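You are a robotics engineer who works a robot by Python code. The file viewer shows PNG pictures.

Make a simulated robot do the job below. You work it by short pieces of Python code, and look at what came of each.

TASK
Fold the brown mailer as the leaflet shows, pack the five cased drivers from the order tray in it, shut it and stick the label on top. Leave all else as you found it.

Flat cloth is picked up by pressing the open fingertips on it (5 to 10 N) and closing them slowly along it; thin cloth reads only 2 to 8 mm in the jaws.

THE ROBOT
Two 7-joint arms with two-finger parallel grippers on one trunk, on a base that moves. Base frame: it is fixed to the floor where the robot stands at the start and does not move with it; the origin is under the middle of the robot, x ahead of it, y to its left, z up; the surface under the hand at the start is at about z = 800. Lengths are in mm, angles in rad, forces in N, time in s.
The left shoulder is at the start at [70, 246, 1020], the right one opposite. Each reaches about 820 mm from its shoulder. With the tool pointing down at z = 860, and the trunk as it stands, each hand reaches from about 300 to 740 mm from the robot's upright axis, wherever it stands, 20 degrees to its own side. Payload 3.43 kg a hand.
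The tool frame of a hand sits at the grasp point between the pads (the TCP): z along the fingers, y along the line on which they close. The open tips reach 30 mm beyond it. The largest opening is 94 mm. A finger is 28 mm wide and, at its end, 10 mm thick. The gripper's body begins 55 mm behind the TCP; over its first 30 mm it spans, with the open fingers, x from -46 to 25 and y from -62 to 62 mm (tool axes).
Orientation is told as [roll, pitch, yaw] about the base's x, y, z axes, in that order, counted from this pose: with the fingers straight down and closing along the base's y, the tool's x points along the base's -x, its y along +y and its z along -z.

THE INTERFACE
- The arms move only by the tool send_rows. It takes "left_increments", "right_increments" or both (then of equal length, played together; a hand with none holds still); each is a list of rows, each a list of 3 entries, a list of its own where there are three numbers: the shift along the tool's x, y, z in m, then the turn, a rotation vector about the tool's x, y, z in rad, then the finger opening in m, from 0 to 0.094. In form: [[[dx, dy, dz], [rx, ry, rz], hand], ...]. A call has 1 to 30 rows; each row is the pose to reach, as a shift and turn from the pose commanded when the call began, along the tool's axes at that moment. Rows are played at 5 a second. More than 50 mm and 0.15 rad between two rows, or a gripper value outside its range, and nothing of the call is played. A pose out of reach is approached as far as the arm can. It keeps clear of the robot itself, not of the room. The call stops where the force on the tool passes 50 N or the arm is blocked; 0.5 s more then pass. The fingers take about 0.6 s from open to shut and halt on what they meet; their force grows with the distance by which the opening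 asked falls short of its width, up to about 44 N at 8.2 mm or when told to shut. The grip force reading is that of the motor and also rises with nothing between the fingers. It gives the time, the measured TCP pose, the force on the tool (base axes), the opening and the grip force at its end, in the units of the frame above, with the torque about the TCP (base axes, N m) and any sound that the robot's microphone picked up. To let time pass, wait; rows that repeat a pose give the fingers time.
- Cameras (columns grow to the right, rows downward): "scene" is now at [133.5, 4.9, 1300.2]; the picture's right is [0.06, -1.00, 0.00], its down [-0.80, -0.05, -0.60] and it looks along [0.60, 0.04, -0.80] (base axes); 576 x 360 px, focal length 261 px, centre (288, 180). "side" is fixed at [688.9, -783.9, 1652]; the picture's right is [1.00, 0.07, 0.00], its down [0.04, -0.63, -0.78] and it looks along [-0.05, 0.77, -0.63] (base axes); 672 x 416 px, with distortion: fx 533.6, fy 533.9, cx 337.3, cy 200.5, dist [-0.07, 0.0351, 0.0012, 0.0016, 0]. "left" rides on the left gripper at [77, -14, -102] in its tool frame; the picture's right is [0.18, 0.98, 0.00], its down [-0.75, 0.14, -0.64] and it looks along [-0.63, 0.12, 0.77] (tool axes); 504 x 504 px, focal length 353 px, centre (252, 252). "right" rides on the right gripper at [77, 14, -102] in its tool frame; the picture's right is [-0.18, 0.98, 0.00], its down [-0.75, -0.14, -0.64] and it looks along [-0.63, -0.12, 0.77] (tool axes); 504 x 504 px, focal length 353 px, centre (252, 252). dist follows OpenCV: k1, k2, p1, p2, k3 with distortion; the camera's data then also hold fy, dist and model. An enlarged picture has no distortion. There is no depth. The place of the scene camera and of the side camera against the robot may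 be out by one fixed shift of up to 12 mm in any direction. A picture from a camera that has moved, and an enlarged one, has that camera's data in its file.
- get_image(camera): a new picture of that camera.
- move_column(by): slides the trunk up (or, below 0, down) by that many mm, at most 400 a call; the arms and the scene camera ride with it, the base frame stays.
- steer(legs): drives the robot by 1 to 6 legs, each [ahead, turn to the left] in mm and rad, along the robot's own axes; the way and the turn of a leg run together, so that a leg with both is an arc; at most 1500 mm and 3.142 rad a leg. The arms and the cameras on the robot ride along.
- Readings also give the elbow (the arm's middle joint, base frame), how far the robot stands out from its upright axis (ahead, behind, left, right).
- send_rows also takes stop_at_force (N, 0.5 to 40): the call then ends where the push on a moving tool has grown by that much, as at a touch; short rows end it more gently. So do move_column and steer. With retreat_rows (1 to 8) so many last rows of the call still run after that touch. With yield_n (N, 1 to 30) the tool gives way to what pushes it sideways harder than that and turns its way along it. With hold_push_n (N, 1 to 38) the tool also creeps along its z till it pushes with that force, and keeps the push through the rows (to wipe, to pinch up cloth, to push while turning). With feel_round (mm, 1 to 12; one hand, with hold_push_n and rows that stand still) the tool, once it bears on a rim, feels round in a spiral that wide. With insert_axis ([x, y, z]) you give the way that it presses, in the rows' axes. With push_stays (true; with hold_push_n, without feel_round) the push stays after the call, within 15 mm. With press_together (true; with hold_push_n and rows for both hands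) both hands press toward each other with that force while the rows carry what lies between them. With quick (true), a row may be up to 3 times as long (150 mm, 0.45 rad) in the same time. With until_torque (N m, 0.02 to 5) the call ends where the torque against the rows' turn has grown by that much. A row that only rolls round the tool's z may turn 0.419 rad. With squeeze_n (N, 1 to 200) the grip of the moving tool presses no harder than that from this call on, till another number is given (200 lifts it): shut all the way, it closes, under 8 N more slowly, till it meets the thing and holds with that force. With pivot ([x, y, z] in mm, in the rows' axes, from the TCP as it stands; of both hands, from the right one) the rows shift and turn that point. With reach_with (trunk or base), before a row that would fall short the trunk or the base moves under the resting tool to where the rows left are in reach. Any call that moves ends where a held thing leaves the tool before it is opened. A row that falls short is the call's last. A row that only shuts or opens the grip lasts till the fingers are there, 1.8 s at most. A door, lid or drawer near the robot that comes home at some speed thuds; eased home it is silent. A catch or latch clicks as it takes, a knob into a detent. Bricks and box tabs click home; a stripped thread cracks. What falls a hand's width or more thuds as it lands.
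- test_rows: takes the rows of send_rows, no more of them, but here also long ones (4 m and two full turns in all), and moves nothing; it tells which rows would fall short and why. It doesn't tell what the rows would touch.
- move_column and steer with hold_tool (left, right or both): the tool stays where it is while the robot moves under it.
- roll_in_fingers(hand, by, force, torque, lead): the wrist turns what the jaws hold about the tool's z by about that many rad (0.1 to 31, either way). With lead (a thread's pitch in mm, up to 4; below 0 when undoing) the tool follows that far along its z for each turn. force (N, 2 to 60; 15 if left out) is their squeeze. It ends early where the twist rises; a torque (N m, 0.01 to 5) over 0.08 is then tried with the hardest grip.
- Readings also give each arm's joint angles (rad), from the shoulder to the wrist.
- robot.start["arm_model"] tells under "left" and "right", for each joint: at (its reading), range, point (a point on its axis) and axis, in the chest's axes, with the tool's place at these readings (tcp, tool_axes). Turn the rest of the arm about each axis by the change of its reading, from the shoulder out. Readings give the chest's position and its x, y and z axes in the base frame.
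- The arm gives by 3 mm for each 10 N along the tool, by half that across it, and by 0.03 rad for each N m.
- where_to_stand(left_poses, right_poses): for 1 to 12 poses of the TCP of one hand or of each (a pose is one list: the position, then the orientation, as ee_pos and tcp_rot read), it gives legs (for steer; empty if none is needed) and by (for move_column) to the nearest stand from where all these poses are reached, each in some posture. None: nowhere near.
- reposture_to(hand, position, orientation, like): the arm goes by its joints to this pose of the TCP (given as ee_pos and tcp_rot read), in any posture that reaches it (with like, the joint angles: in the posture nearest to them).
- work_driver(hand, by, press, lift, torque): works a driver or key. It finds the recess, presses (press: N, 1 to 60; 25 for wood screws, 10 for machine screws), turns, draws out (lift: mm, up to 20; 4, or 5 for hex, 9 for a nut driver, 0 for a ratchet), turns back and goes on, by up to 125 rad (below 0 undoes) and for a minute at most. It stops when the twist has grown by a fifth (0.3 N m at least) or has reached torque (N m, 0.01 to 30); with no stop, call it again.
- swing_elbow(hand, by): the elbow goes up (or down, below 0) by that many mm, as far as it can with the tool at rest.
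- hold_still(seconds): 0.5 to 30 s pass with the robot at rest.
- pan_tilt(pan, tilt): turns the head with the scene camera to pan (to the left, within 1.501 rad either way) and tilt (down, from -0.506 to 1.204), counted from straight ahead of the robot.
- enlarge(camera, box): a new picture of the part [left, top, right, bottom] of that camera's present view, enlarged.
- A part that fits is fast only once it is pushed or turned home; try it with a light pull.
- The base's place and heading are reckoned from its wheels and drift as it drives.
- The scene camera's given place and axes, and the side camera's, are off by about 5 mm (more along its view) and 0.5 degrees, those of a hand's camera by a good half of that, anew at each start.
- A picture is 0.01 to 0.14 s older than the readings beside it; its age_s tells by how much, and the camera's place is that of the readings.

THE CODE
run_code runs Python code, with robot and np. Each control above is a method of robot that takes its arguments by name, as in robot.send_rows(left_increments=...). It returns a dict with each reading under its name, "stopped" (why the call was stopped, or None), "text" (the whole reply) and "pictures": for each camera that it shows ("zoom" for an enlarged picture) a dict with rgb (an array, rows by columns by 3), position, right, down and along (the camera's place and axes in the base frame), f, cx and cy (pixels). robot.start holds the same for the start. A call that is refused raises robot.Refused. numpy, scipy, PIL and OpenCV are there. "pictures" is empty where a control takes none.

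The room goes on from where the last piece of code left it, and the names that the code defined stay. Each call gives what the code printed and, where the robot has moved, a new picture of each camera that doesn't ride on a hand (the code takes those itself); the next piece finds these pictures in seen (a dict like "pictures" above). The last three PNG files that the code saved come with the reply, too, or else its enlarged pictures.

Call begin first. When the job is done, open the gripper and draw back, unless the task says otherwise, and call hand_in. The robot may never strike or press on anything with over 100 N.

Request:
begin()

```text
The code runs in /workdir/runs/start0.
time: 0.0
left_ee_pos: [531.2, 169.8, 961.2]
left_tcp_rot: [-0.001, 0.0, 0.0]
left_ft_force: [-0.3, 0.4, -0.1]
left_torque: [0.02, 0.0, 0.0]
left_width: 93.9
left_grasp_force: 0.0
left_joint angles: [2.615, 0.209, 0.417, 1.56, -0.012, -1.398, 0.84]
left_elbow: [236.7, 296.2, 1252.9]
right_ee_pos: [503.2, -190.6, 1003.5]
right_tcp_rot: [0.001, -0.001, 0.002]
right_ft_force: [0.8, -0.4, -0.6]
right_torque: [0.01, 0.03, 0.01]
right_width: 93.7
right_grasp_force: 0.2
right_joint angles: [2.812, 0.12, 0.255, 1.642, 2.524, 1.436, 3.011]
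right_elbow: [188.6, -276.0, 1284.1]
trunk travel left (down, up): [-600.0, 240.0]
robot x, y, heading: [1.2, -2.0, -0.001]
stands out: [592.0, 272.0, 363.0, 334.0]
chest position: [1.0, 0.1, 1018.9]
chest axes: [[1.0, 0.0, -0.0001], [0.0, 1.0, 0.0], [0.0001, 0.0, 1.0]]
head pan, tilt: [0.059, 0.927]
at 0 s; pictures: scene, side
```

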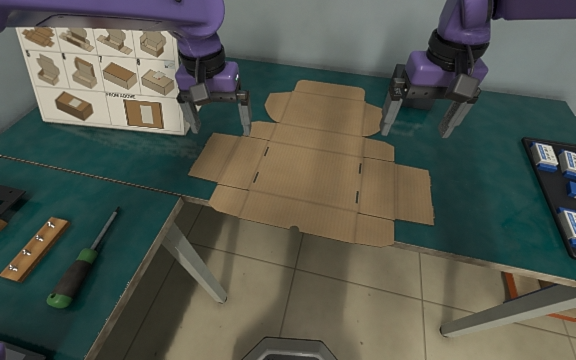

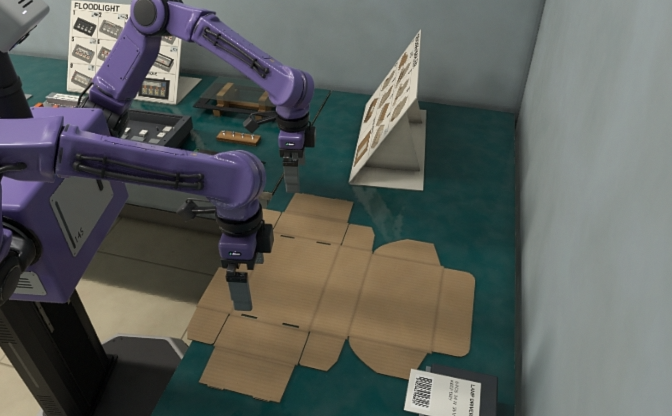

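```python
import json
from PIL import Image
print(robot.start.keys())
print(robot.start['arm_model'])
r=robot.enlarge(camera='scene',box=[10,15,200,140])
print(r['text'])
Image.fromarray(r['pictures']['zoom']['rgb']).save('a.png')
r=robot.get_image(camera='left');Image.fromarray(r['pictures']['left']['rgb']).save('b.png')
r=robot.get_image(camera='right');Image.fromarray(r['pictures']['right']['rgb']).save('c.png')
```

```text
dict_keys(['stopped', 'text', 'time', 'left_ee_pos', 'left_tcp_rot', 'left_ft_force', 'left_torque', 'left_width', 'left_grasp_force', 'left_joint angles', 'left_elbow', 'right_ee_pos', 'right_tcp_rot', 'right_ft_force', 'right_torque', 'right_width', 'right_grasp_force', 'right_joint angles', 'right_elbow', 'trunk travel left (down, up)', 'robot x, y, heading', 'stands out', 'chest position', 'chest axes', 'head pan, tilt', 'pictures', 'arm_model'])
{'left': {'at': [2.61363, 0.20996, 0.41783, 1.56015, -0.01187, -1.39871, 0.83881], 'range': [[-1.15192, 2.96706], [-0.40143, 2.56563], [-2.56563, 2.56563], [0.03491, 2.51327], [-2.86234, 2.86234], [-2.86234, 2.86234], [-3.00197, 3.00197]], 'point': [[69.9, 177.1, 0.1], [69.9, 246.3, 0.1], [112.6, 264.4, 73.5], [237.1, 294.9, 233.2], [341.1, 258.9, 217.9], [531.6, 169.2, 131.9], [531.6, 169.2, 76.9]], 'axis': [[0.0, -1.0, 0.0], [-0.8639, 0.0, 0.5036], [-0.4925, -0.2084, -0.845], [0.2546, 0.8939, -0.3689], [-0.8374, 0.3946, 0.3782], [-0.6442, -0.5788, 0.4999], [-0.0004, 0.0, 1.0]], 'slides': [False, False, False, False, False, False, False], 'tcp': [531.6, 169.2, -58.1], 'tool_axes': [[-1.0, 0.0, -0.0004], [0.0, 1.0, 0.0], [0.0004, 0.0, -1.0]]}, 'right': {'at': [2.81207, 0.12095, 0.25552, 1.64323, 2.52357, 1.43571, 3.00999], 'range': [[-1.15192, 2.96706], [-0.40143, 2.56563], [-2.56563, 2.56563], [0.03491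, 2.51327], [-2.86234, 2.86234], [-2.86234, 2.86234], [-3.00197, 3.00197]], 'point': [[69.9, -177.1, 0.1], [69.9, -246.3, 0.1], [97.7, -256.8, 81.7], [190.3, -273.8, 263.6], [298.1, -249.1, 253.2], [502.7, -190.2, 173.3], [502.7, -190.2, 118.3]], 'axis': [[0.0, -1.0, 0.0], [0.9462, 0.0, -0.3235], [0.3211, -0.1207, 0.9393], [-0.2014, 0.9605, 0.1922], [0.8997, 0.259, -0.3513], [0.1136, 0.8587, -0.4998], [-0.0003, 0.0005, -1.0]], 'slides': [False, False, False, False, False, False, False], 'tcp': [502.6, -190.1, -16.7], 'tool_axes': [[-1.0, 0.0001, 0.0003], [0.0001, 1.0, 0.0005], [-0.0003, 0.0005, -1.0]]}}
2.88 times; it has an f, cx and cy of its own
at 0 s; pictures: a.png, b.png, c.png
```

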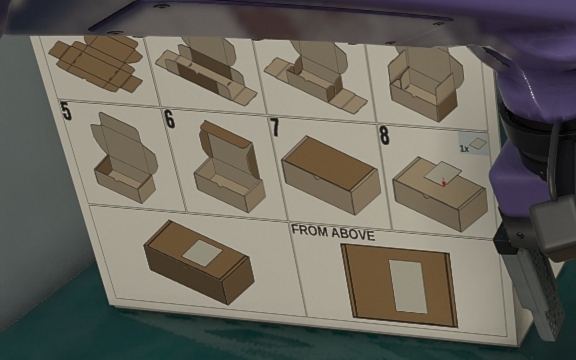

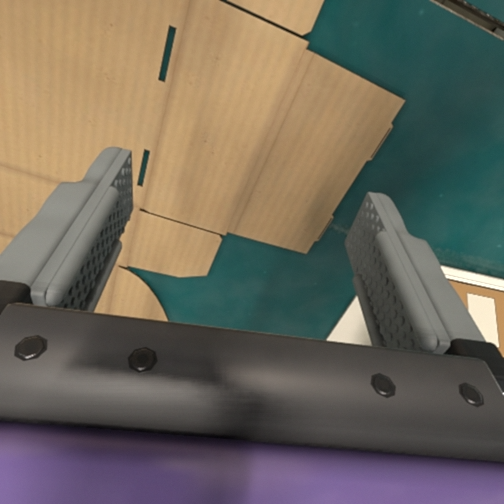

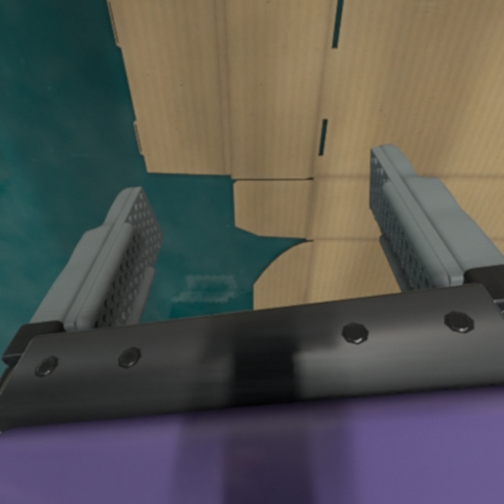

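```python
import numpy as np, cv2, time
from scipy.spatial.transform import Rotation as Rot
np.set_printoptions(precision=1,suppress=True,linewidth=150)
R0=np.diag([-1.,1,-1])
S=dict(robot.start)
def upd(r):
    for k,v in r.items():
        if k not in('pictures',): S[k]=v
    return r
def rpy2R(rpy): return Rot.from_euler('xyz',rpy).as_matrix()@R0
def R2rpy(R): return Rot.from_matrix(R@R0.T).as_euler('xyz')
def pose(h): return np.array(S[h+'_ee_pos'],float), rpy2R(S[h+'_tcp_rot'])
def save(im,name,scale=1):
    if isinstance(im,dict): im=im['rgb']
    if scale!=1: im=cv2.resize(im,None,fx=scale,fy=scale,interpolation=cv2.INTER_CUBIC)
    Image.fromarray(im).save(name)
def pic(cam):
    r=robot.get_image(camera=cam); return r['pictures'][cam]
def zoom(cam,box):
    r=robot.enlarge(camera=cam,box=[int(b) for b in box]); return r['pictures']['zoom']
def ray(p,u,v):
    fx=p['f']; fy=p.get('fy',fx)
    if p.get('dist') is not None:
        K=np.array([[fx,0,p['cx']],[0,fy,p['cy']],[0,0,1.]])
        x,y=cv2.undistortPoints(np.array([[[u,v]]],float),K,np.array(p['dist'],float))[0,0]
    else: x,y=(u-p['cx'])/fx,(v-p['cy'])/fy
    d=np.array(p['along'])+x*np.array(p['right'])+y*np.array(p['down'])
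    return np.array(p['position'],float),d/np.linalg.norm(d)
def onz(p,u,v,z):
    o,d=ray(p,u,v); return o+d*(z-o[2])/d[2]
def proj(p,X):
    X=np.atleast_2d(np.array(X,float))-np.array(p['position'])
    c=np.stack([X@np.array(p['right']),X@np.array(p['down']),X@np.array(p['along'])],1)
    fx=p['f']; fy=p.get('fy',fx)
    K=np.array([[fx,0,p['cx']],[0,fy,p['cy']],[0,0,1.]])
    d=np.array(p['dist'],float) if p.get('dist') is not None else np.zeros(5)
    return cv2.projectPoints(c,np.zeros(3),np.zeros(3),K,d)[0][:,0]
def tri(obs):
    A=np.zeros((3,3));b=np.zeros(3)
    for p,u,v in obs:
        o,d=ray(p,u,v);M=np.eye(3)-np.outer(d,d);A+=M;b+=M@o
    X=np.linalg.solve(A,b)
    return X,[np.linalg.norm(np.cross(X-ray(p,u,v)[0],ray(p,u,v)[1])) for p,u,v in obs]
print({k:v for k,v in robot.start['pictures']['side'].items() if k!='rgb'})
print({k:v for k,v in robot.start['pictures']['scene'].items() if k!='rgb'})
r=upd(robot.pan_tilt(pan=-0.7,tilt=0.8)); print(r['text'])
p=pic('scene'); save(p,'a.png',2); sc_right=p
r=upd(robot.pan_tilt(pan=0.9,tilt=0.8))
p=pic('scene'); save(p,'b.png',2)
r=upd(robot.pan_tilt(pan=0.0,tilt=0.9))
p=zoom('side',[370,330,530,416]);save(p,'c.png')
```

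```text
{'position': array([ 688.9, -783.9, 1652. ]), 'right': array([1. , 0.1, 0. ]), 'down': array([ 0. , -0.6, -0.8]), 'along': array([-0.1,  0.8, -0.6]), 'f': 533.6, 'cx': 337.3, 'cy': 200.5, 'fy': 533.9, 'dist': array([-0.1,  0. ,  0. ,  0. ,  0. ]), 'model': 'radial', 'age_s': 0.082}
{'position': array([ 133.5,    4.9, 1300.2]), 'right': array([ 0.1, -1. ,  0. ]), 'down': array([-0.8, -0. , -0.6]), 'along': array([ 0.6,  0. , -0.8]), 'f': 260.6, 'cx': 288.0, 'cy': 180.0, 'age_s': 0.092}
time: 1.5
left_ee_pos: [531.2, 169.8, 961.2]
left_tcp_rot: [-0.001, 0.0, 0.0]
left_ft_force: [0.2, 0.9, 0.4]
left_torque: [0.03, 0.01, 0.0]
left_width: 93.9
left_grasp_force: 0.0
left_joint angles: [2.615, 0.209, 0.417, 1.56, -0.012, -1.398, 0.84]
left_elbow: [236.7, 296.2, 1252.9]
right_ee_pos: [503.2, -190.6, 1003.5]
right_tcp_rot: [0.001, -0.001, 0.002]
right_ft_force: [-0.1, -0.2, -0.2]
right_torque: [0.02, -0.03, 0.01]
right_width: 93.7
right_grasp_force: 0.1
right_joint angles: [2.812, 0.12, 0.255, 1.642, 2.524, 1.436, 3.011]
right_elbow: [188.6, -276.0, 1284.1]
trunk travel left (down, up): [-600.0, 240.0]
robot x, y, heading: [1.2, -2.0, -0.001]
stands out: [592.0, 272.0, 363.0, 334.0]
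chest position: [1.0, 0.1, 1018.9]
chest axes: [[1.0, 0.0, -0.0001], [0.0, 1.0, 0.0], [0.0001, 0.0, 1.0]]
head pan, tilt: [-0.702, 0.799]
at 5 s; pictures: scene, side, a.png, b.png, c.png
```

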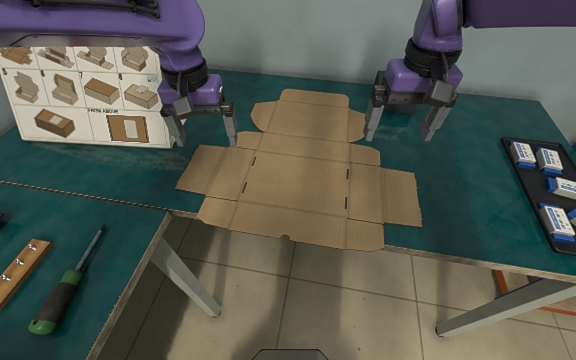

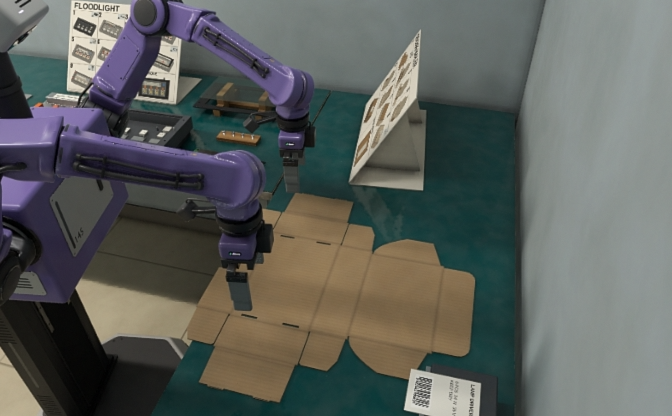

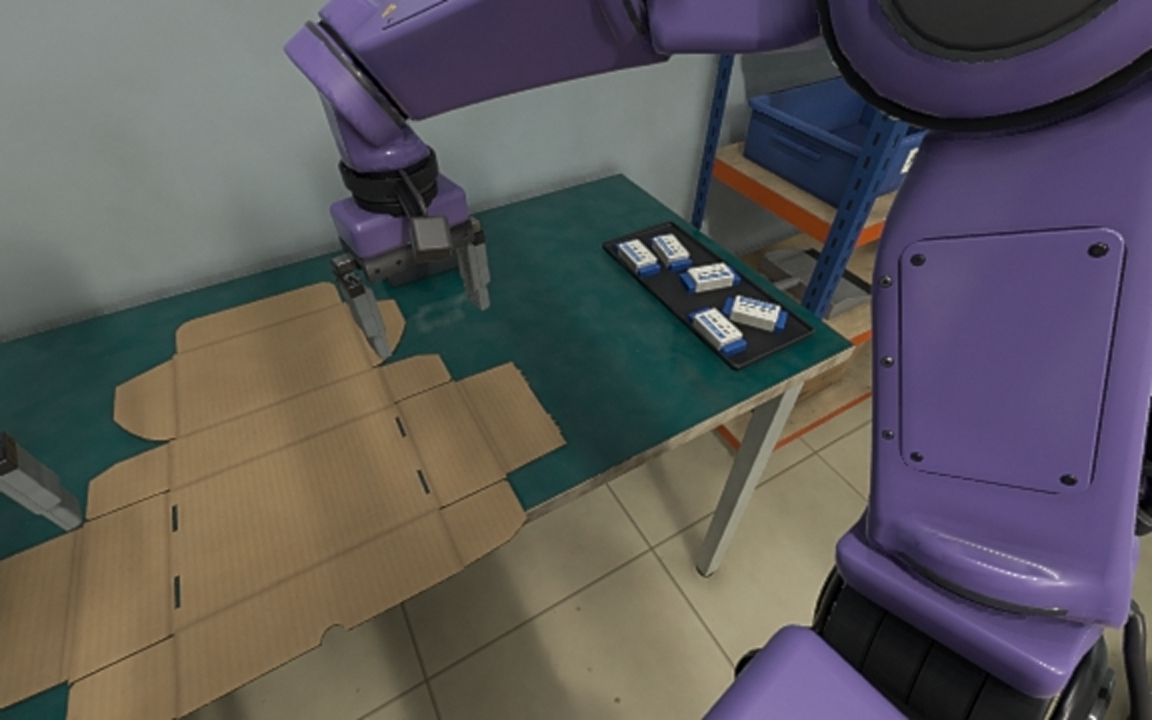

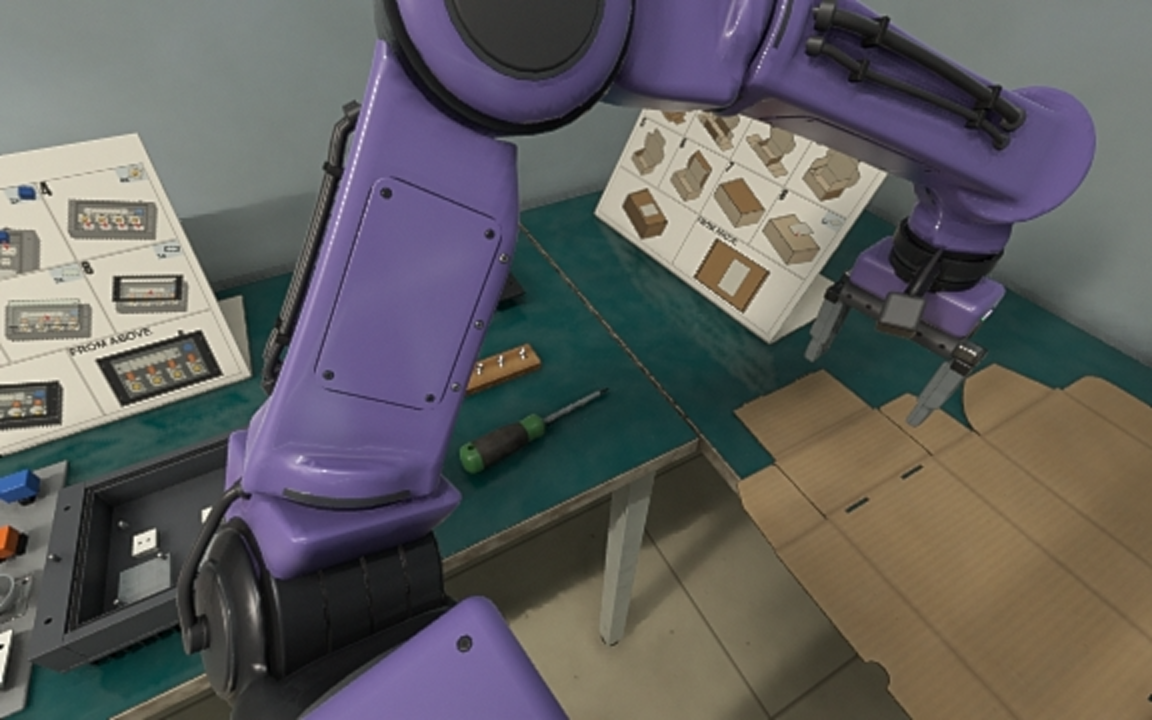

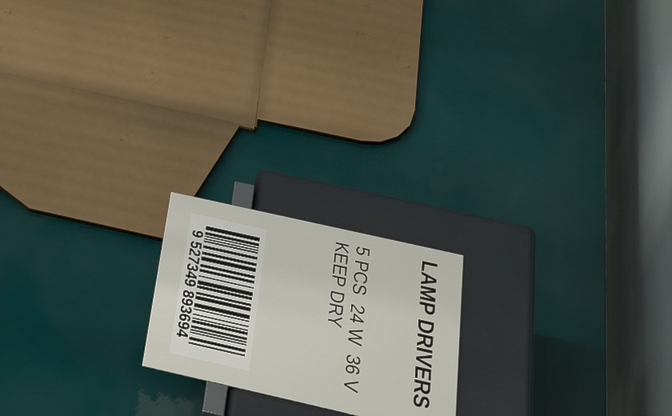

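```python
from scipy.spatial.transform import Slerp
C={h:pose(h) for h in('left','right')}
G={'left':94.,'right':94.}
def brief(r=None):
    s=''
    for h in('left','right'):
        s+=f"{h[0].upper()} p={np.array(S[h+'_ee_pos'])} rpy={np.round(S[h+'_tcp_rot'],3).tolist()} F={np.array(S[h+'_ft_force'])} w={S[h+'_width']} gf={S[h+'_grasp_force']}\n"
    if r is not None:
        if r.get('stopped'): s+='STOPPED: '+str(r['stopped'])+'\n'
        known=('time:','left_','right_','trunk travel','robot x','stands out','chest ','head pan')
        for l in r['text'].split('\n'):
            if l.strip() and not l.startswith(known): s+='  >> '+l+'\n'
    print(s,end='')
def mkrows(h,way):
    p0,Rr=C[h]; rows=[]
    for p,R,g in way:
        rows.append([(Rr.T@(np.array(p)-p0)/1000).tolist(),Rot.from_matrix(Rr.T@R).as_rotvec().tolist(),float(np.clip(g,0,94))/1000])
    return rows
def nsteps(a,b,step,astep):
    return max(1,int(np.ceil(max(np.linalg.norm(np.array(b[0])-a[0])/step,Rot.from_matrix(a[1].T@b[1]).magnitude()/astep)-1e-6)))
def interp(a,b,n):
    rv=Rot.from_matrix(a[1].T@b[1]).as_rotvec()
    return [(np.array(a[0])+(np.array(b[0])-a[0])*t,a[1]@Rot.from_rotvec(rv*t).as_matrix(),b[2]) for t in np.arange(1,n+1)/n]
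def resync(h):
    C[h]=pose(h)
def play(ways,quiet=False,**kw):
    # ways: dict hand-> list of (p,R,g), equal lengths
    n=max(len(w) for w in ways.values())
    ways={h:list(w)+[w[-1]]*(n-len(w)) for h,w in ways.items()}
    for i in range(0,n,30):
        args={h+'_increments':mkrows(h,w[i:i+30]) for h,w in ways.items()}
        r=upd(robot.send_rows(**args,**kw))
        for h,w in ways.items():
            p,R,g=w[i:i+30][-1]; G[h]=g
            pm,Rm=pose(h)
            if r['stopped'] or 'hold_push_n' in kw or 'yield_n' in kw or np.linalg.norm(pm-p)>12 or Rot.from_matrix(Rm.T@R).magnitude()>0.08:
                C[h]=(pm,Rm)
                if not r['stopped'] and not('hold_push_n' in kw or 'yield_n' in kw): print('!! short',h,pm-p,Rot.from_matrix(Rm.T@R).magnitude())
            else: C[h]=(np.array(p,float),R)
        if r['stopped']: break
    if not quiet or r['stopped']: brief(r)
    return r
def path(h,pts,step=30,astep=0.12):
    cur=(C[h][0],C[h][1],G[h]); way=[]
    for t in pts:
        t=list(t)+[None]*(3-len(t))
        b=(cur[0] if t[0] is None else np.array(t[0],float),cur[1] if t[1] is None else t[1],cur[2] if t[2] is None else t[2])
        way+=interp(cur,b,nsteps(cur,b,step,astep)); cur=b
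    return way
def go(h,p=None,R=None,g=None,step=30,astep=0.12,hold=0,**kw):
    w=path(h,[(p,R,g)],step,astep); w+=[w[-1]]*hold
    return play({h:w},**kw)
def gos(h,pts,step=30,astep=0.12,hold=0,**kw):
    w=path(h,pts,step,astep); w+=[w[-1]]*hold
    return play({h:w},**kw)
def go2(L,Rr,step=30,astep=0.12,hold=0,**kw):
    T={}
    for h,t in(('left',L),('right',Rr)):
        t=list(t)+[None]*(3-len(t))
        T[h]=(C[h][0] if t[0] is None else np.array(t[0],float),C[h][1] if t[1] is None else t[1],G[h] if t[2] is None else t[2])
    n=max(nsteps(C[h],T[h],step,astep) for h in T)
    return play({h:interp(C[h],T[h],n)+[T[h]]*hold for h in T},**kw)
def test(h,pts):
    cur=(C[h][0],C[h][1],G[h]); way=[]
    for t in pts:
        t=list(t)+[None]*(3-len(t))
        cur=(cur[0] if t[0] is None else np.array(t[0],float),cur[1] if t[1] is None else t[1],cur[2] if t[2] is None else t[2]); way.append(cur)
    r=robot.test_rows(**{h+'_increments':mkrows(h,way)}); print(r['text']); return r
def RP(r=0,p=0,y=0): return rpy2R([r,p,y])
test('left',[([380,120,1000],RP())])
test('left',[([350,380,1000],RP(0,0,0))])
r=upd(robot.pan_tilt(pan=0.6,tilt=0.65))
go('left',[330,400,1000],RP())
p=pic('scene'); save(p,'a.png',2)
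```

```text
every row is in reach
every row is in reach
L p=[ 331.9  399.4 1000.4] rpy=[-0.001, -0.001, 0.0] F=[ 0.5 -0.3  0.2] w=93.9 gf=0.1
R p=[ 503.4 -190.6 1003.4] rpy=[0.001, -0.001, 0.002] F=[ 1.5 -0.6 -0.2] w=93.7 gf=0.1
  >> left joints allow a turn about the tool's z of: [4.887, -1.222]
at 11 s; pictures: scene, side, a.png
```

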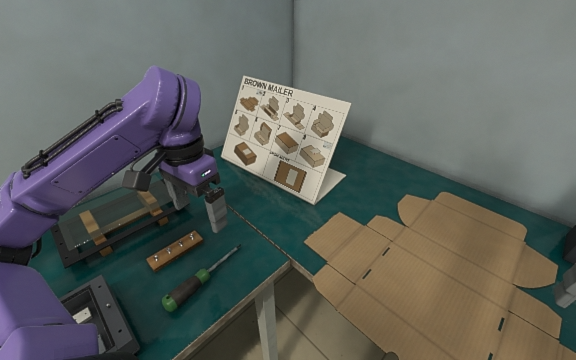

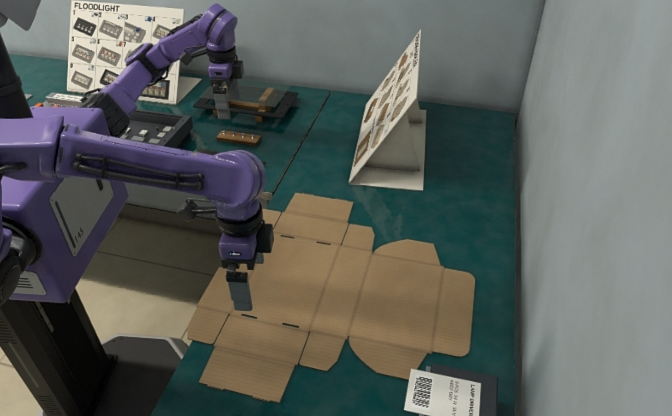

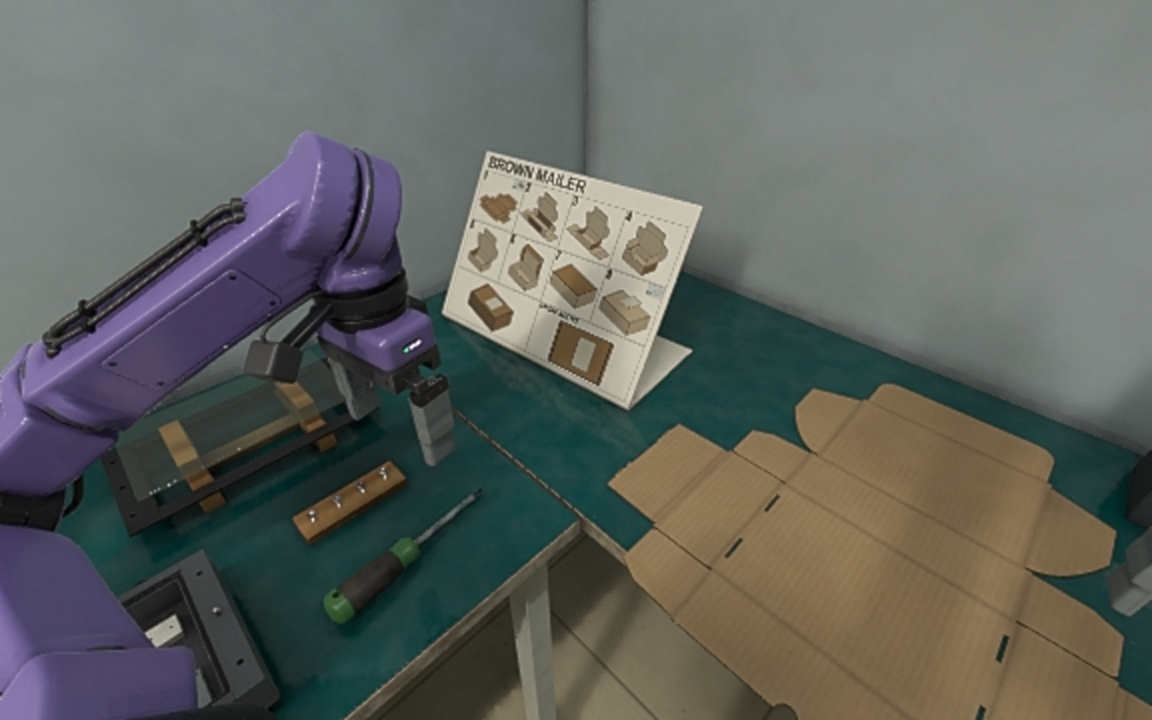

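```python
a=zoom('scene',[232,75,302,130]);save(a,'a.png',2)
b=zoom('scene',[280,88,352,145]);save(b,'b.png',2)
c=zoom('scene',[218,105,340,200]);save(c,'c.png',2)
```

```text
at 11 s; pictures: a.png, b.png, c.png
```

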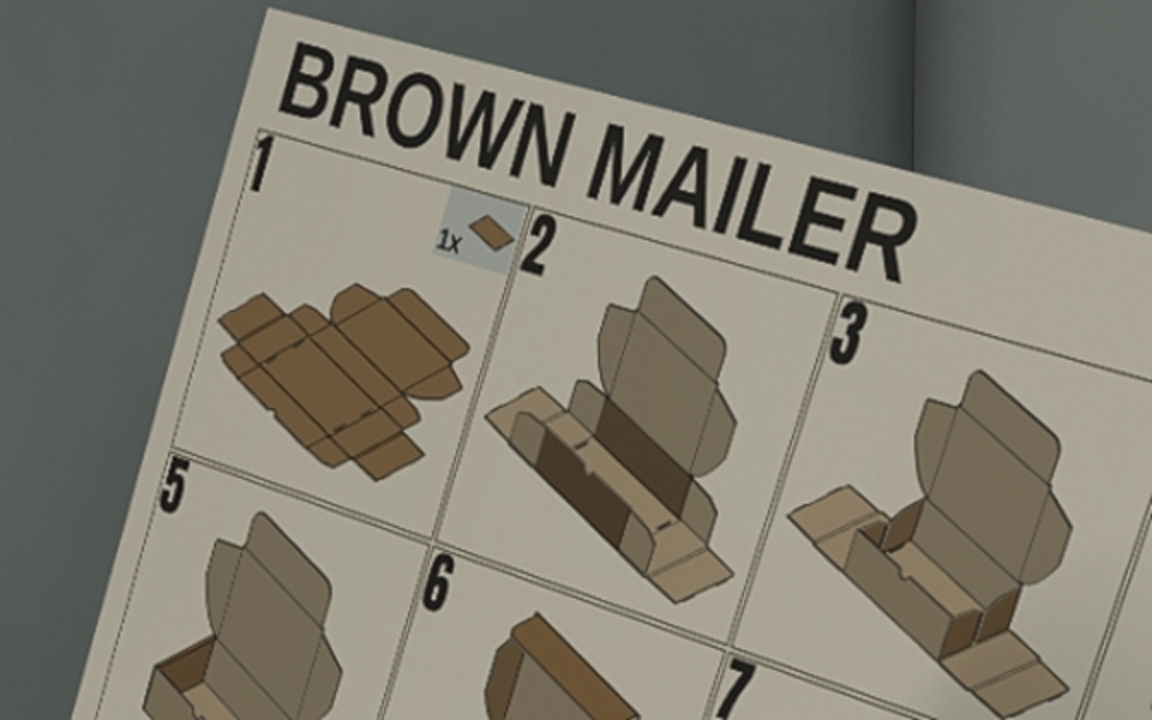

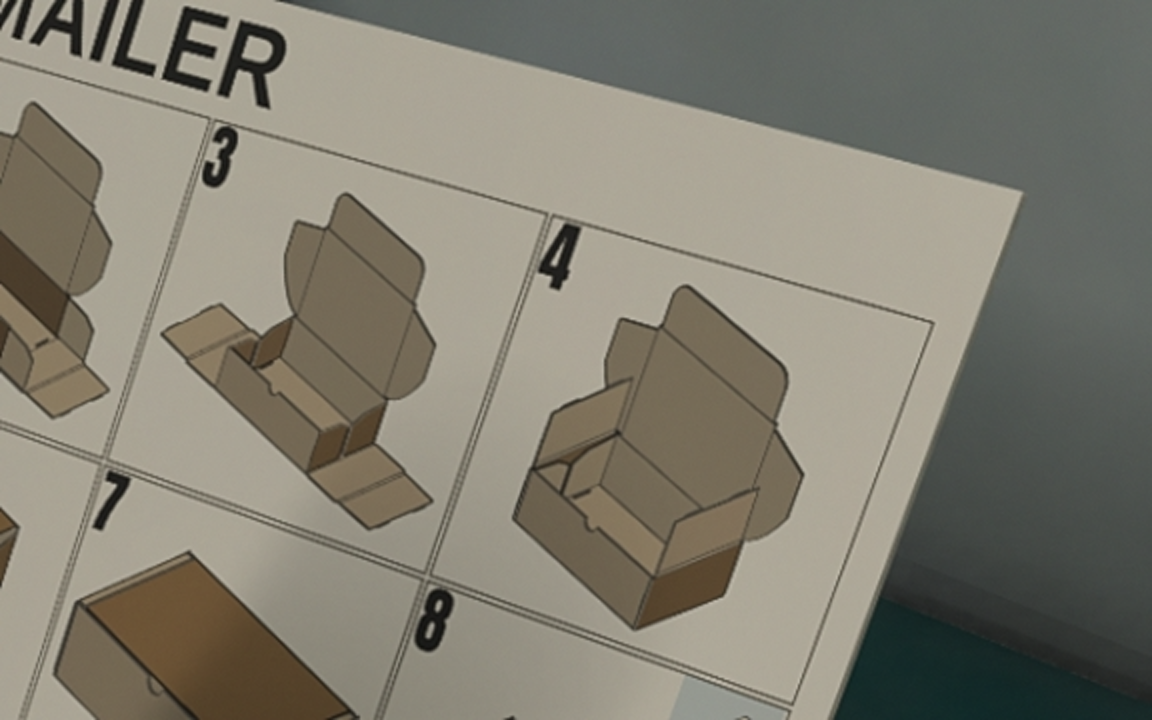

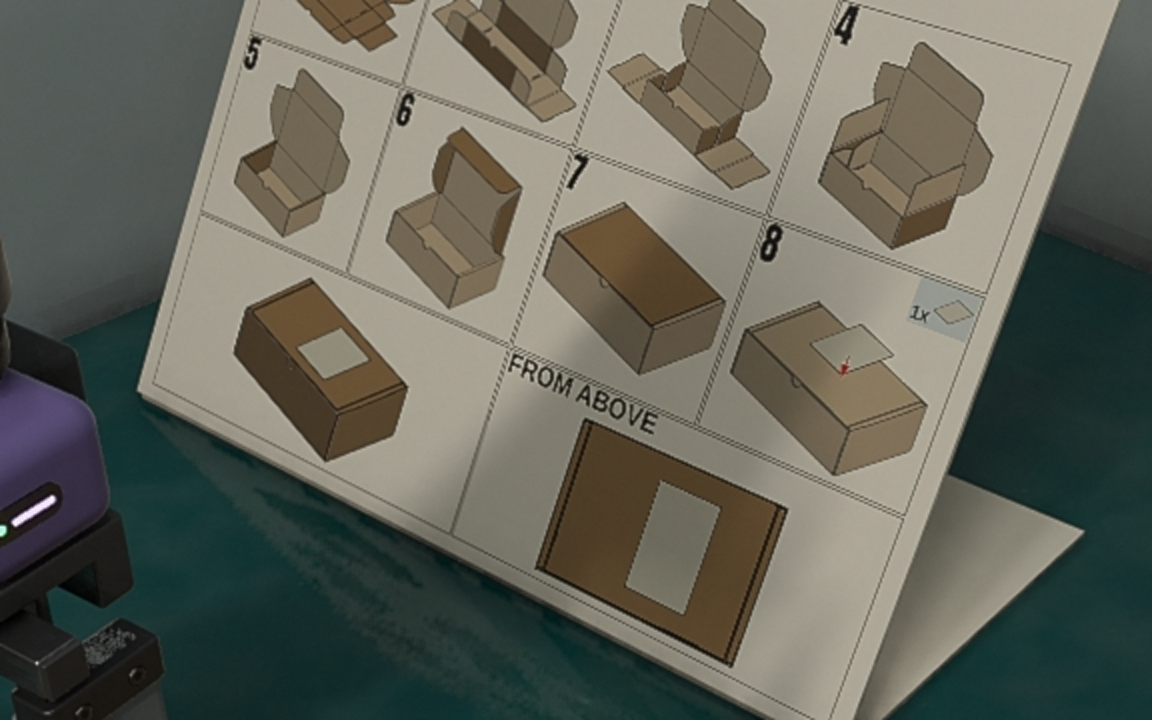

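```python
c=zoom('scene',[268,148,325,200]);save(c,'c.png',2); leaf_above=c
a=zoom('scene',[225,108,280,150]);save(a,'b.png',2)
go('right',[330,-380,1020],RP())
r=upd(robot.pan_tilt(pan=0.0,tilt=0.85))
sc=pic('scene'); sd=pic('side')
z1=zoom('scene',[160,80,440,280]); save(z1,'a.png',2)
```

```text
!! short right [130.7 140.  -12.4] 0.009429518792950833
L p=[ 332.1  399.9 1000. ] rpy=[-0.001, 0.0, 0.0] F=[-0.1  0.1 -0.6] w=93.9 gf=0.0
R p=[ 460.7 -240.  1007.6] rpy=[0.006, 0.007, 0.002] F=[-0.7  0.2  0.2] w=93.7 gf=0.1
  >> right hand out of reach, approached as far as the arm can: row 3 (row 3: joint 1, 7 at its end (1 is at the shoulder); short by 22.0 mm and 0.0 rad)
  >> right joints allow a turn about the tool's z of: [0.0, -6.283]
at 13 s; pictures: scene, side, c.png, b.png, a.png
```

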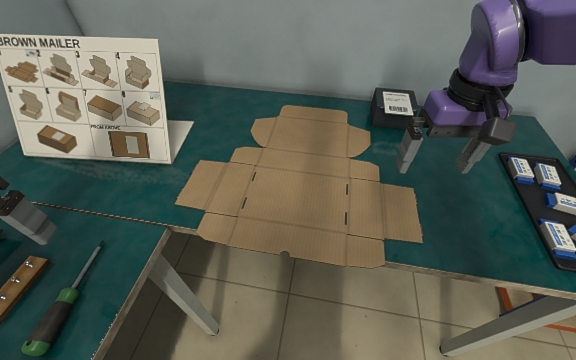

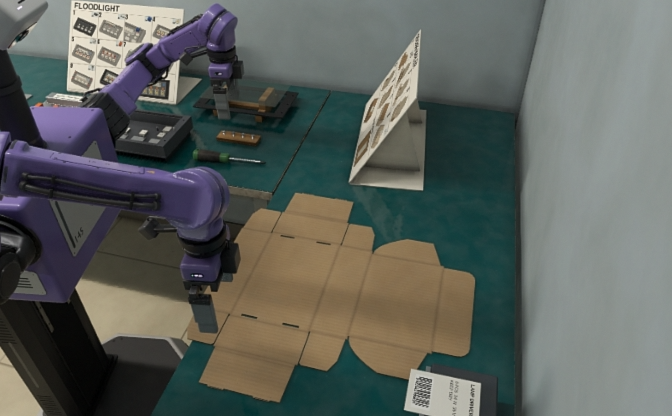

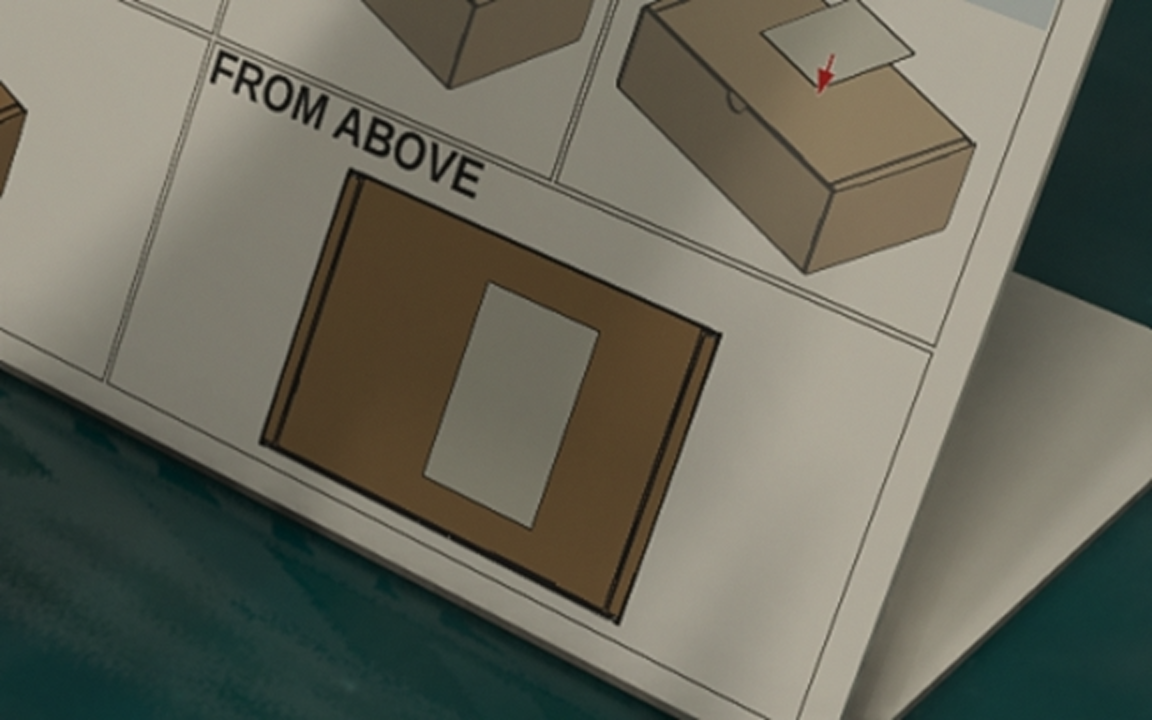

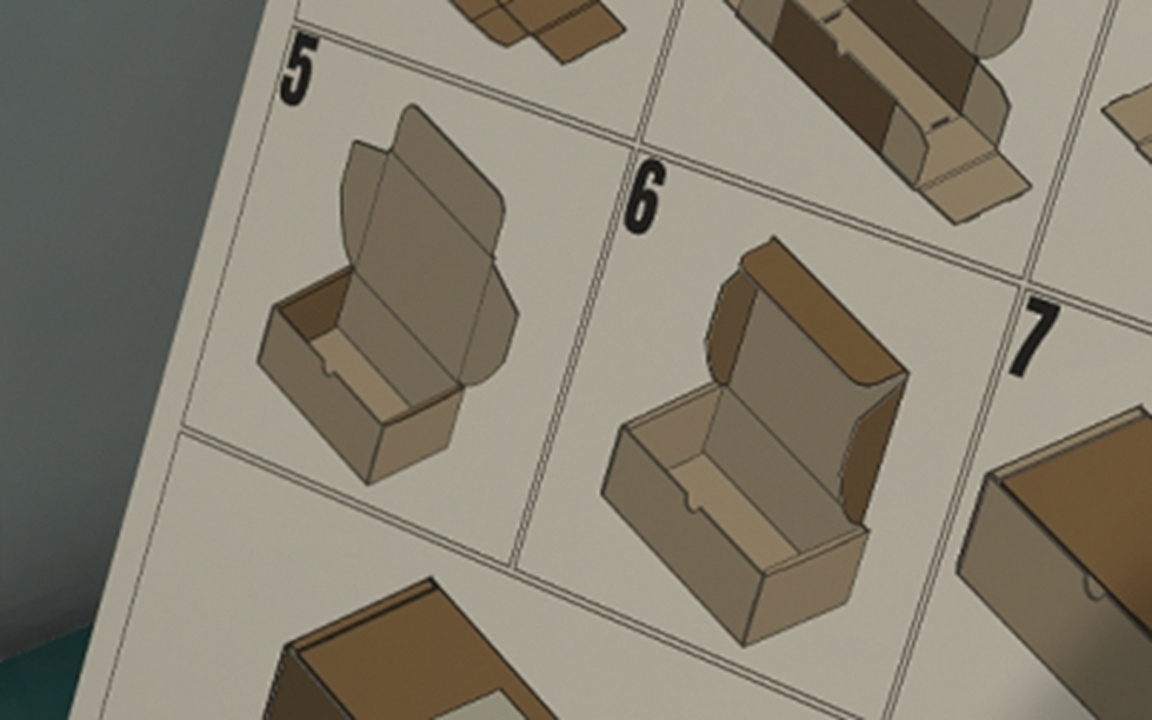

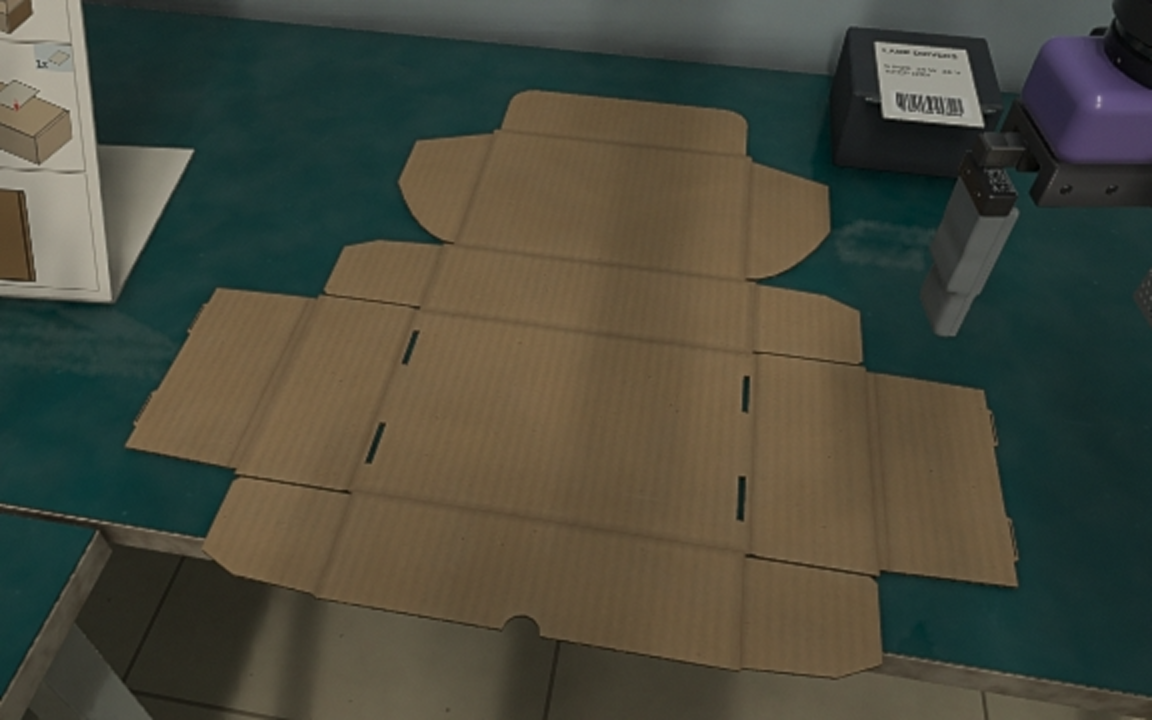

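```python
def ortho(p,z,x0,x1,y0,y1,s=2.0,grid=50):
    # image: up=+x, left=+y
    xs=np.arange(x1,x0,-1/s); ys=np.arange(y1,y0,-1/s)
    X,Y=np.meshgrid(xs,ys,indexing='ij')
    P=np.stack([X.ravel(),Y.ravel(),np.full(X.size,float(z))],1)-np.array(p['position'])
    c=np.stack([P@np.array(p['right']),P@np.array(p['down']),P@np.array(p['along'])],1)
    x=c[:,0]/c[:,2];y=c[:,1]/c[:,2]
    if p.get('dist') is not None:
        k1,k2,p1,p2,k3=p['dist'];r2=x*x+y*y;f=1+k1*r2+k2*r2**2+k3*r2**3
        x,y=x*f+2*p1*x*y+p2*(r2+2*x*x),y*f+p1*(r2+2*y*y)+2*p2*x*y
    u=(p['f']*x+p['cx']-.5).reshape(X.shape).astype('f4');v=(p.get('fy',p['f'])*y+p['cy']-.5).reshape(X.shape).astype('f4')
    u[(c[:,2]<=0).reshape(X.shape)]=-10
    im=cv2.remap(p['rgb'],u,v,cv2.INTER_CUBIC)
    if grid:
        ov=im.copy()
        for gx in np.arange(np.ceil(x0/grid)*grid,x1,grid):
            r_=int(round((x1-gx)*s));cv2.line(ov,(0,r_),(im.shape[1],r_),(255,255,0),1);cv2.putText(im,str(int(gx)),(2,r_-2),0,0.45,(255,255,0),1)
        for gy in np.arange(np.ceil(y0/grid)*grid,y1,grid):
            c_=int(round((y1-gy)*s));cv2.line(ov,(c_,0),(c_,im.shape[0]),(255,255,0),1);cv2.putText(im,str(int(gy)),(c_+2,12),0,0.45,(255,255,0),1)
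        im=cv2.addWeighted(im,0.75,ov,0.25,0)
    return im
z2=zoom('side',[170,170,500,416])
save(ortho(z1,802,330,980,-330,320,1.6),'a.png')
save(ortho(z2,802,330,980,-330,320,1.6),'b.png')
save(z2,'c.png',2)
```

```text
at 13 s; pictures: a.png, b.png, c.png
```

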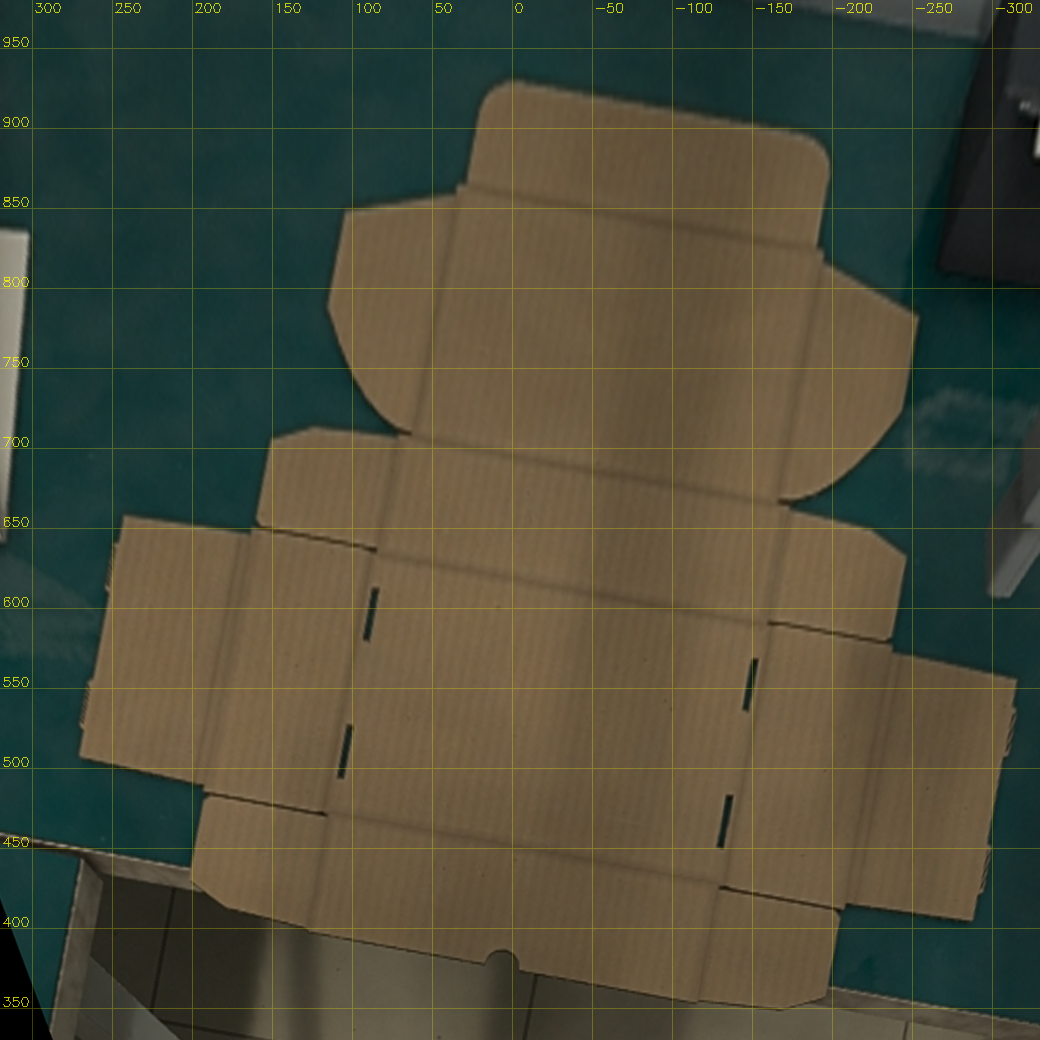

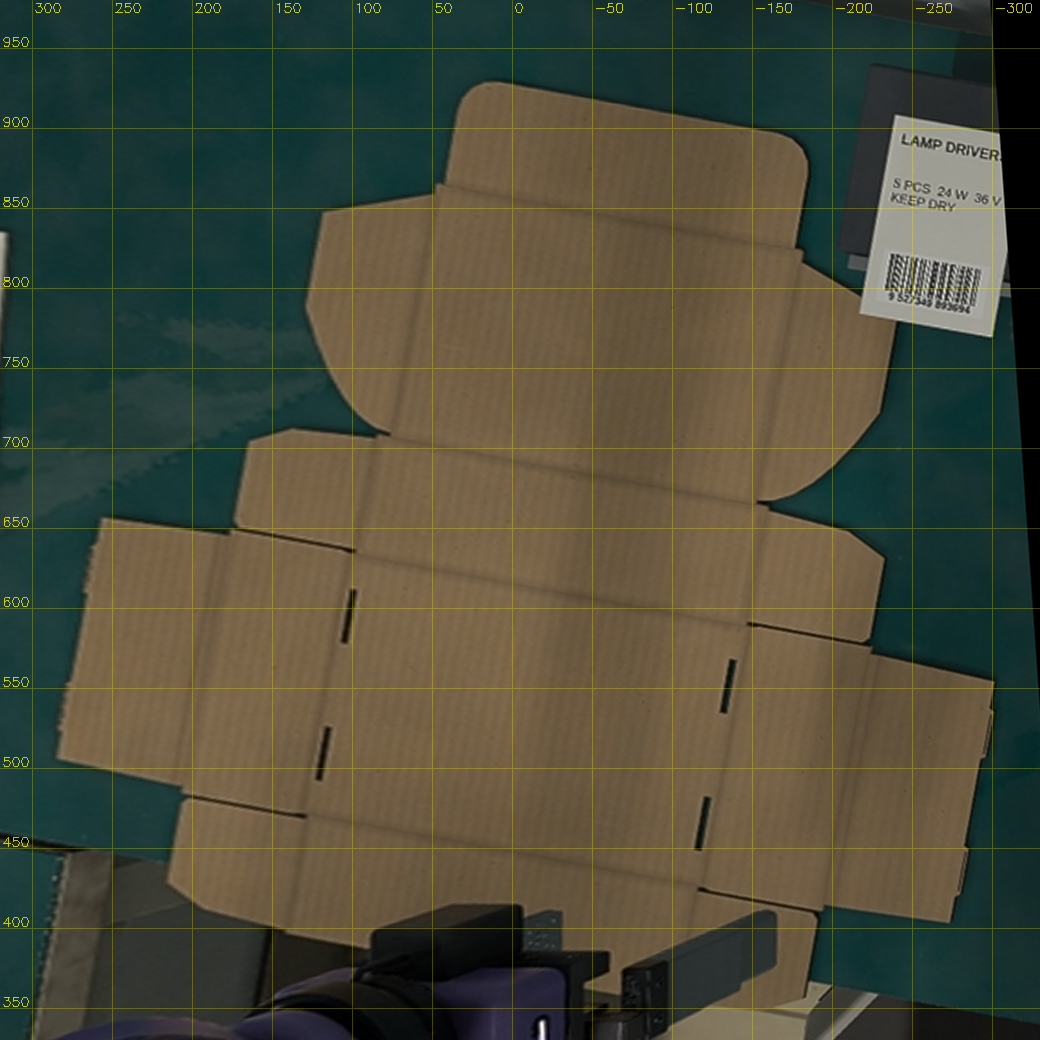

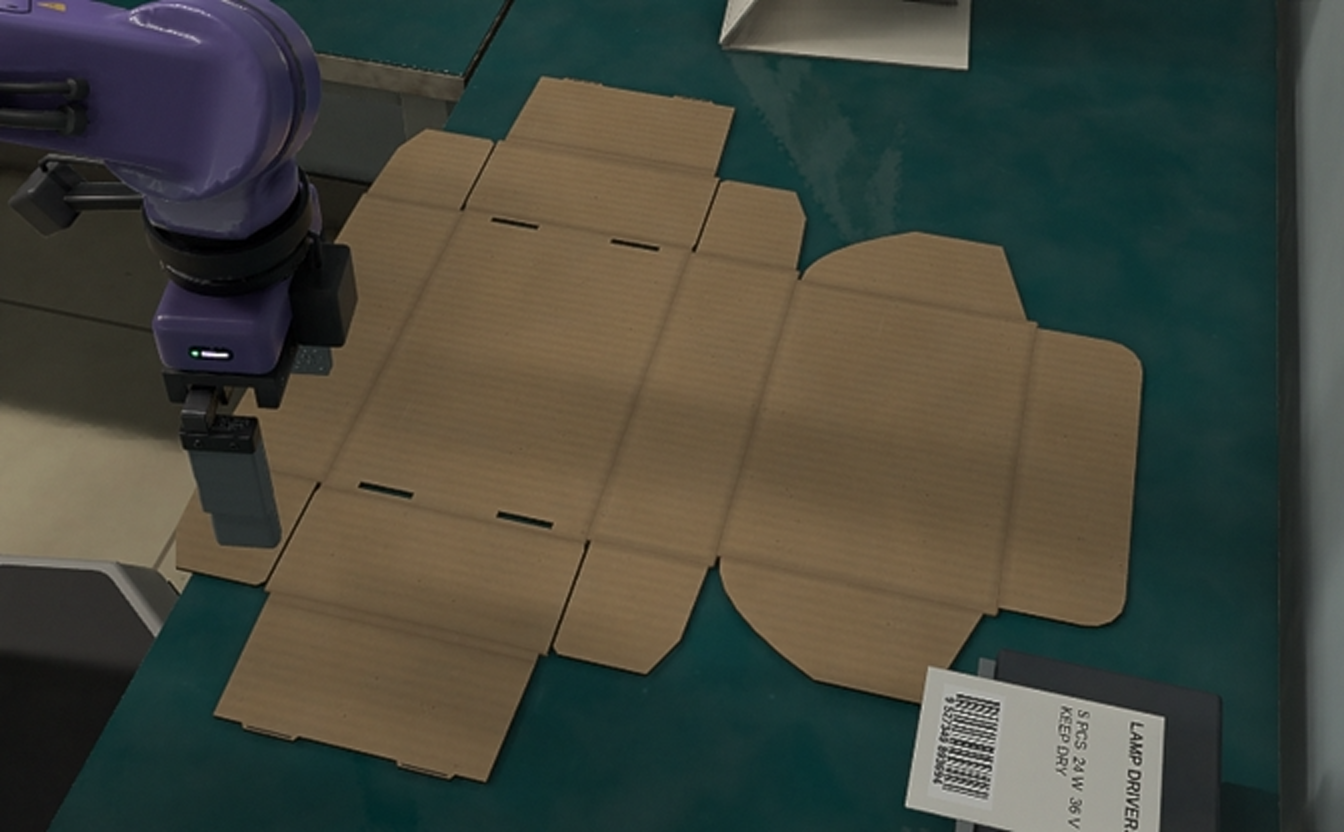

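```python
AM=robot.start['arm_model']
def fk(h,q,full=False):
    m=AM[h]; Rr=np.eye(3); t=np.zeros(3); pts=[];axs=[]
    for i in range(7):
        a=np.array(m['axis'][i]);a=a/np.linalg.norm(a);p=np.array(m['point'][i])
        pts.append(Rr@p+t);axs.append(Rr@a)
        Ri=Rot.from_rotvec(a*(q[i]-m['at'][i])).as_matrix()
        t=Rr@(p-Ri@p)+t; Rr=Rr@Ri
    P=Rr@np.array(m['tcp'])+t; T=Rr@np.array(m['tool_axes']).T
    return (P,T,np.array(pts),np.array(axs)) if full else (P,T)
def chest(): return np.array(S['chest position'],float),np.array(S['chest axes'],float).T
def ik(h,p,R,q0,ch=None,it=100):
    c,Rc=ch if ch is not None else chest()
    p=Rc.T@(np.array(p)-c);R=Rc.T@R
    q=np.array(q0,float);lim=np.array(AM[h]['range']);lo=lim[:,0]+.03;hi=lim[:,1]-.03;mid=lim.mean(1);rng=hi-lo
    for k in range(it):
        P,T,pts,axs=fk(h,q,True)
        e=np.r_[(p-P)/300,Rot.from_matrix(R@T.T).as_rotvec()]
        J=np.vstack([np.cross(axs,P-pts).T/300,axs.T])
        Ji=J.T@np.linalg.inv(J@J.T+1e-3*np.eye(6))
        x=(q-mid)/(rng/2)
        dq=Ji@e+((np.eye(7)-Ji@J)@(-0.3*x**5) if k<it-15 else 0)
        dq*=min(1,0.4/(np.abs(dq).max()+1e-9))
        q=np.clip(q+dq,lo,hi)
    P,T,pts,axs=fk(h,q,True)
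    return q,np.linalg.norm(P-p),Rot.from_matrix(R@T.T).magnitude(),(Rc@pts.T).T+c
def iks(h,p,R,n=12,ch=None,seed=0):
    rs=np.random.RandomState(seed);lim=np.array(AM[h]['range']);out=[]
    for i in range(n):
        q,e,a,pts=ik(h,p,R,rs.uniform(lim[:,0],lim[:,1]),ch)
        if e<2 and a<.02 and not any(np.abs(q-o[0]).max()<.4 for o in out): out.append((q,np.minimum(q-lim[:,0],lim[:,1]-q).min(),pts))
    return sorted(out,key=lambda o:-o[1])
for h in('left','right'):
    P,T=fk(h,S[h+'_joint angles']);c,Rc=chest();print(Rc@P+c,S[h+'_ee_pos'],S[h+'_joint angles'])
for h,y in(('left',150),('right',-150)):
  for o in iks(h,[500,y,900],RP(0,0,-0.17),25): print(h,np.round(o[0],2).tolist(),round(o[1],2),o[2][3])
```

```text
[330.9 399.4 999.9] [331.9, 399.5, 1000.2] [2.108, 1.656, 1.609, 2.168, 0.049, -2.876, 1.899]
[ 460.6 -240.1 1007.4] [460.5, -240.1, 1007.6] [2.962, 0.278, 0.201, 1.827, 2.41, 1.433, 3.005]
left [2.14, 0.66, 1.07, 1.75, -0.65, -1.65, 1.27] 0.76 [ 284.2  402.1 1141.2]
left [2.15, 0.65, 1.07, 1.75, 1.5, 1.65, -2.86] 0.14 [ 284.1  402.  1141.6]
left [-1.0, 2.49, -2.07, 1.75, -0.65, -1.65, 1.27] 0.08 [ 284.4  402.4 1140.7]
left [2.68, -0.03, 0.25, 1.75, 2.74, 1.09, 2.97] 0.03 [ 225.6  231.  1265.7]
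right [2.18, 0.64, 1.02, 1.75, -0.63, -1.61, 1.58] 0.76 [ 281.9 -398.1 1150. ]
right [2.12, 0.66, 1.1, 1.75, 1.47, 1.67, -2.53] 0.48 [ 285.3 -403.8 1136.9]
right [-1.0, 2.49, -2.07, 1.75, -0.65, -1.65, 1.61] 0.08 [ 284.1 -401.8 1141.7]
at 13 s; pictures: none, as the robot has not moved
```

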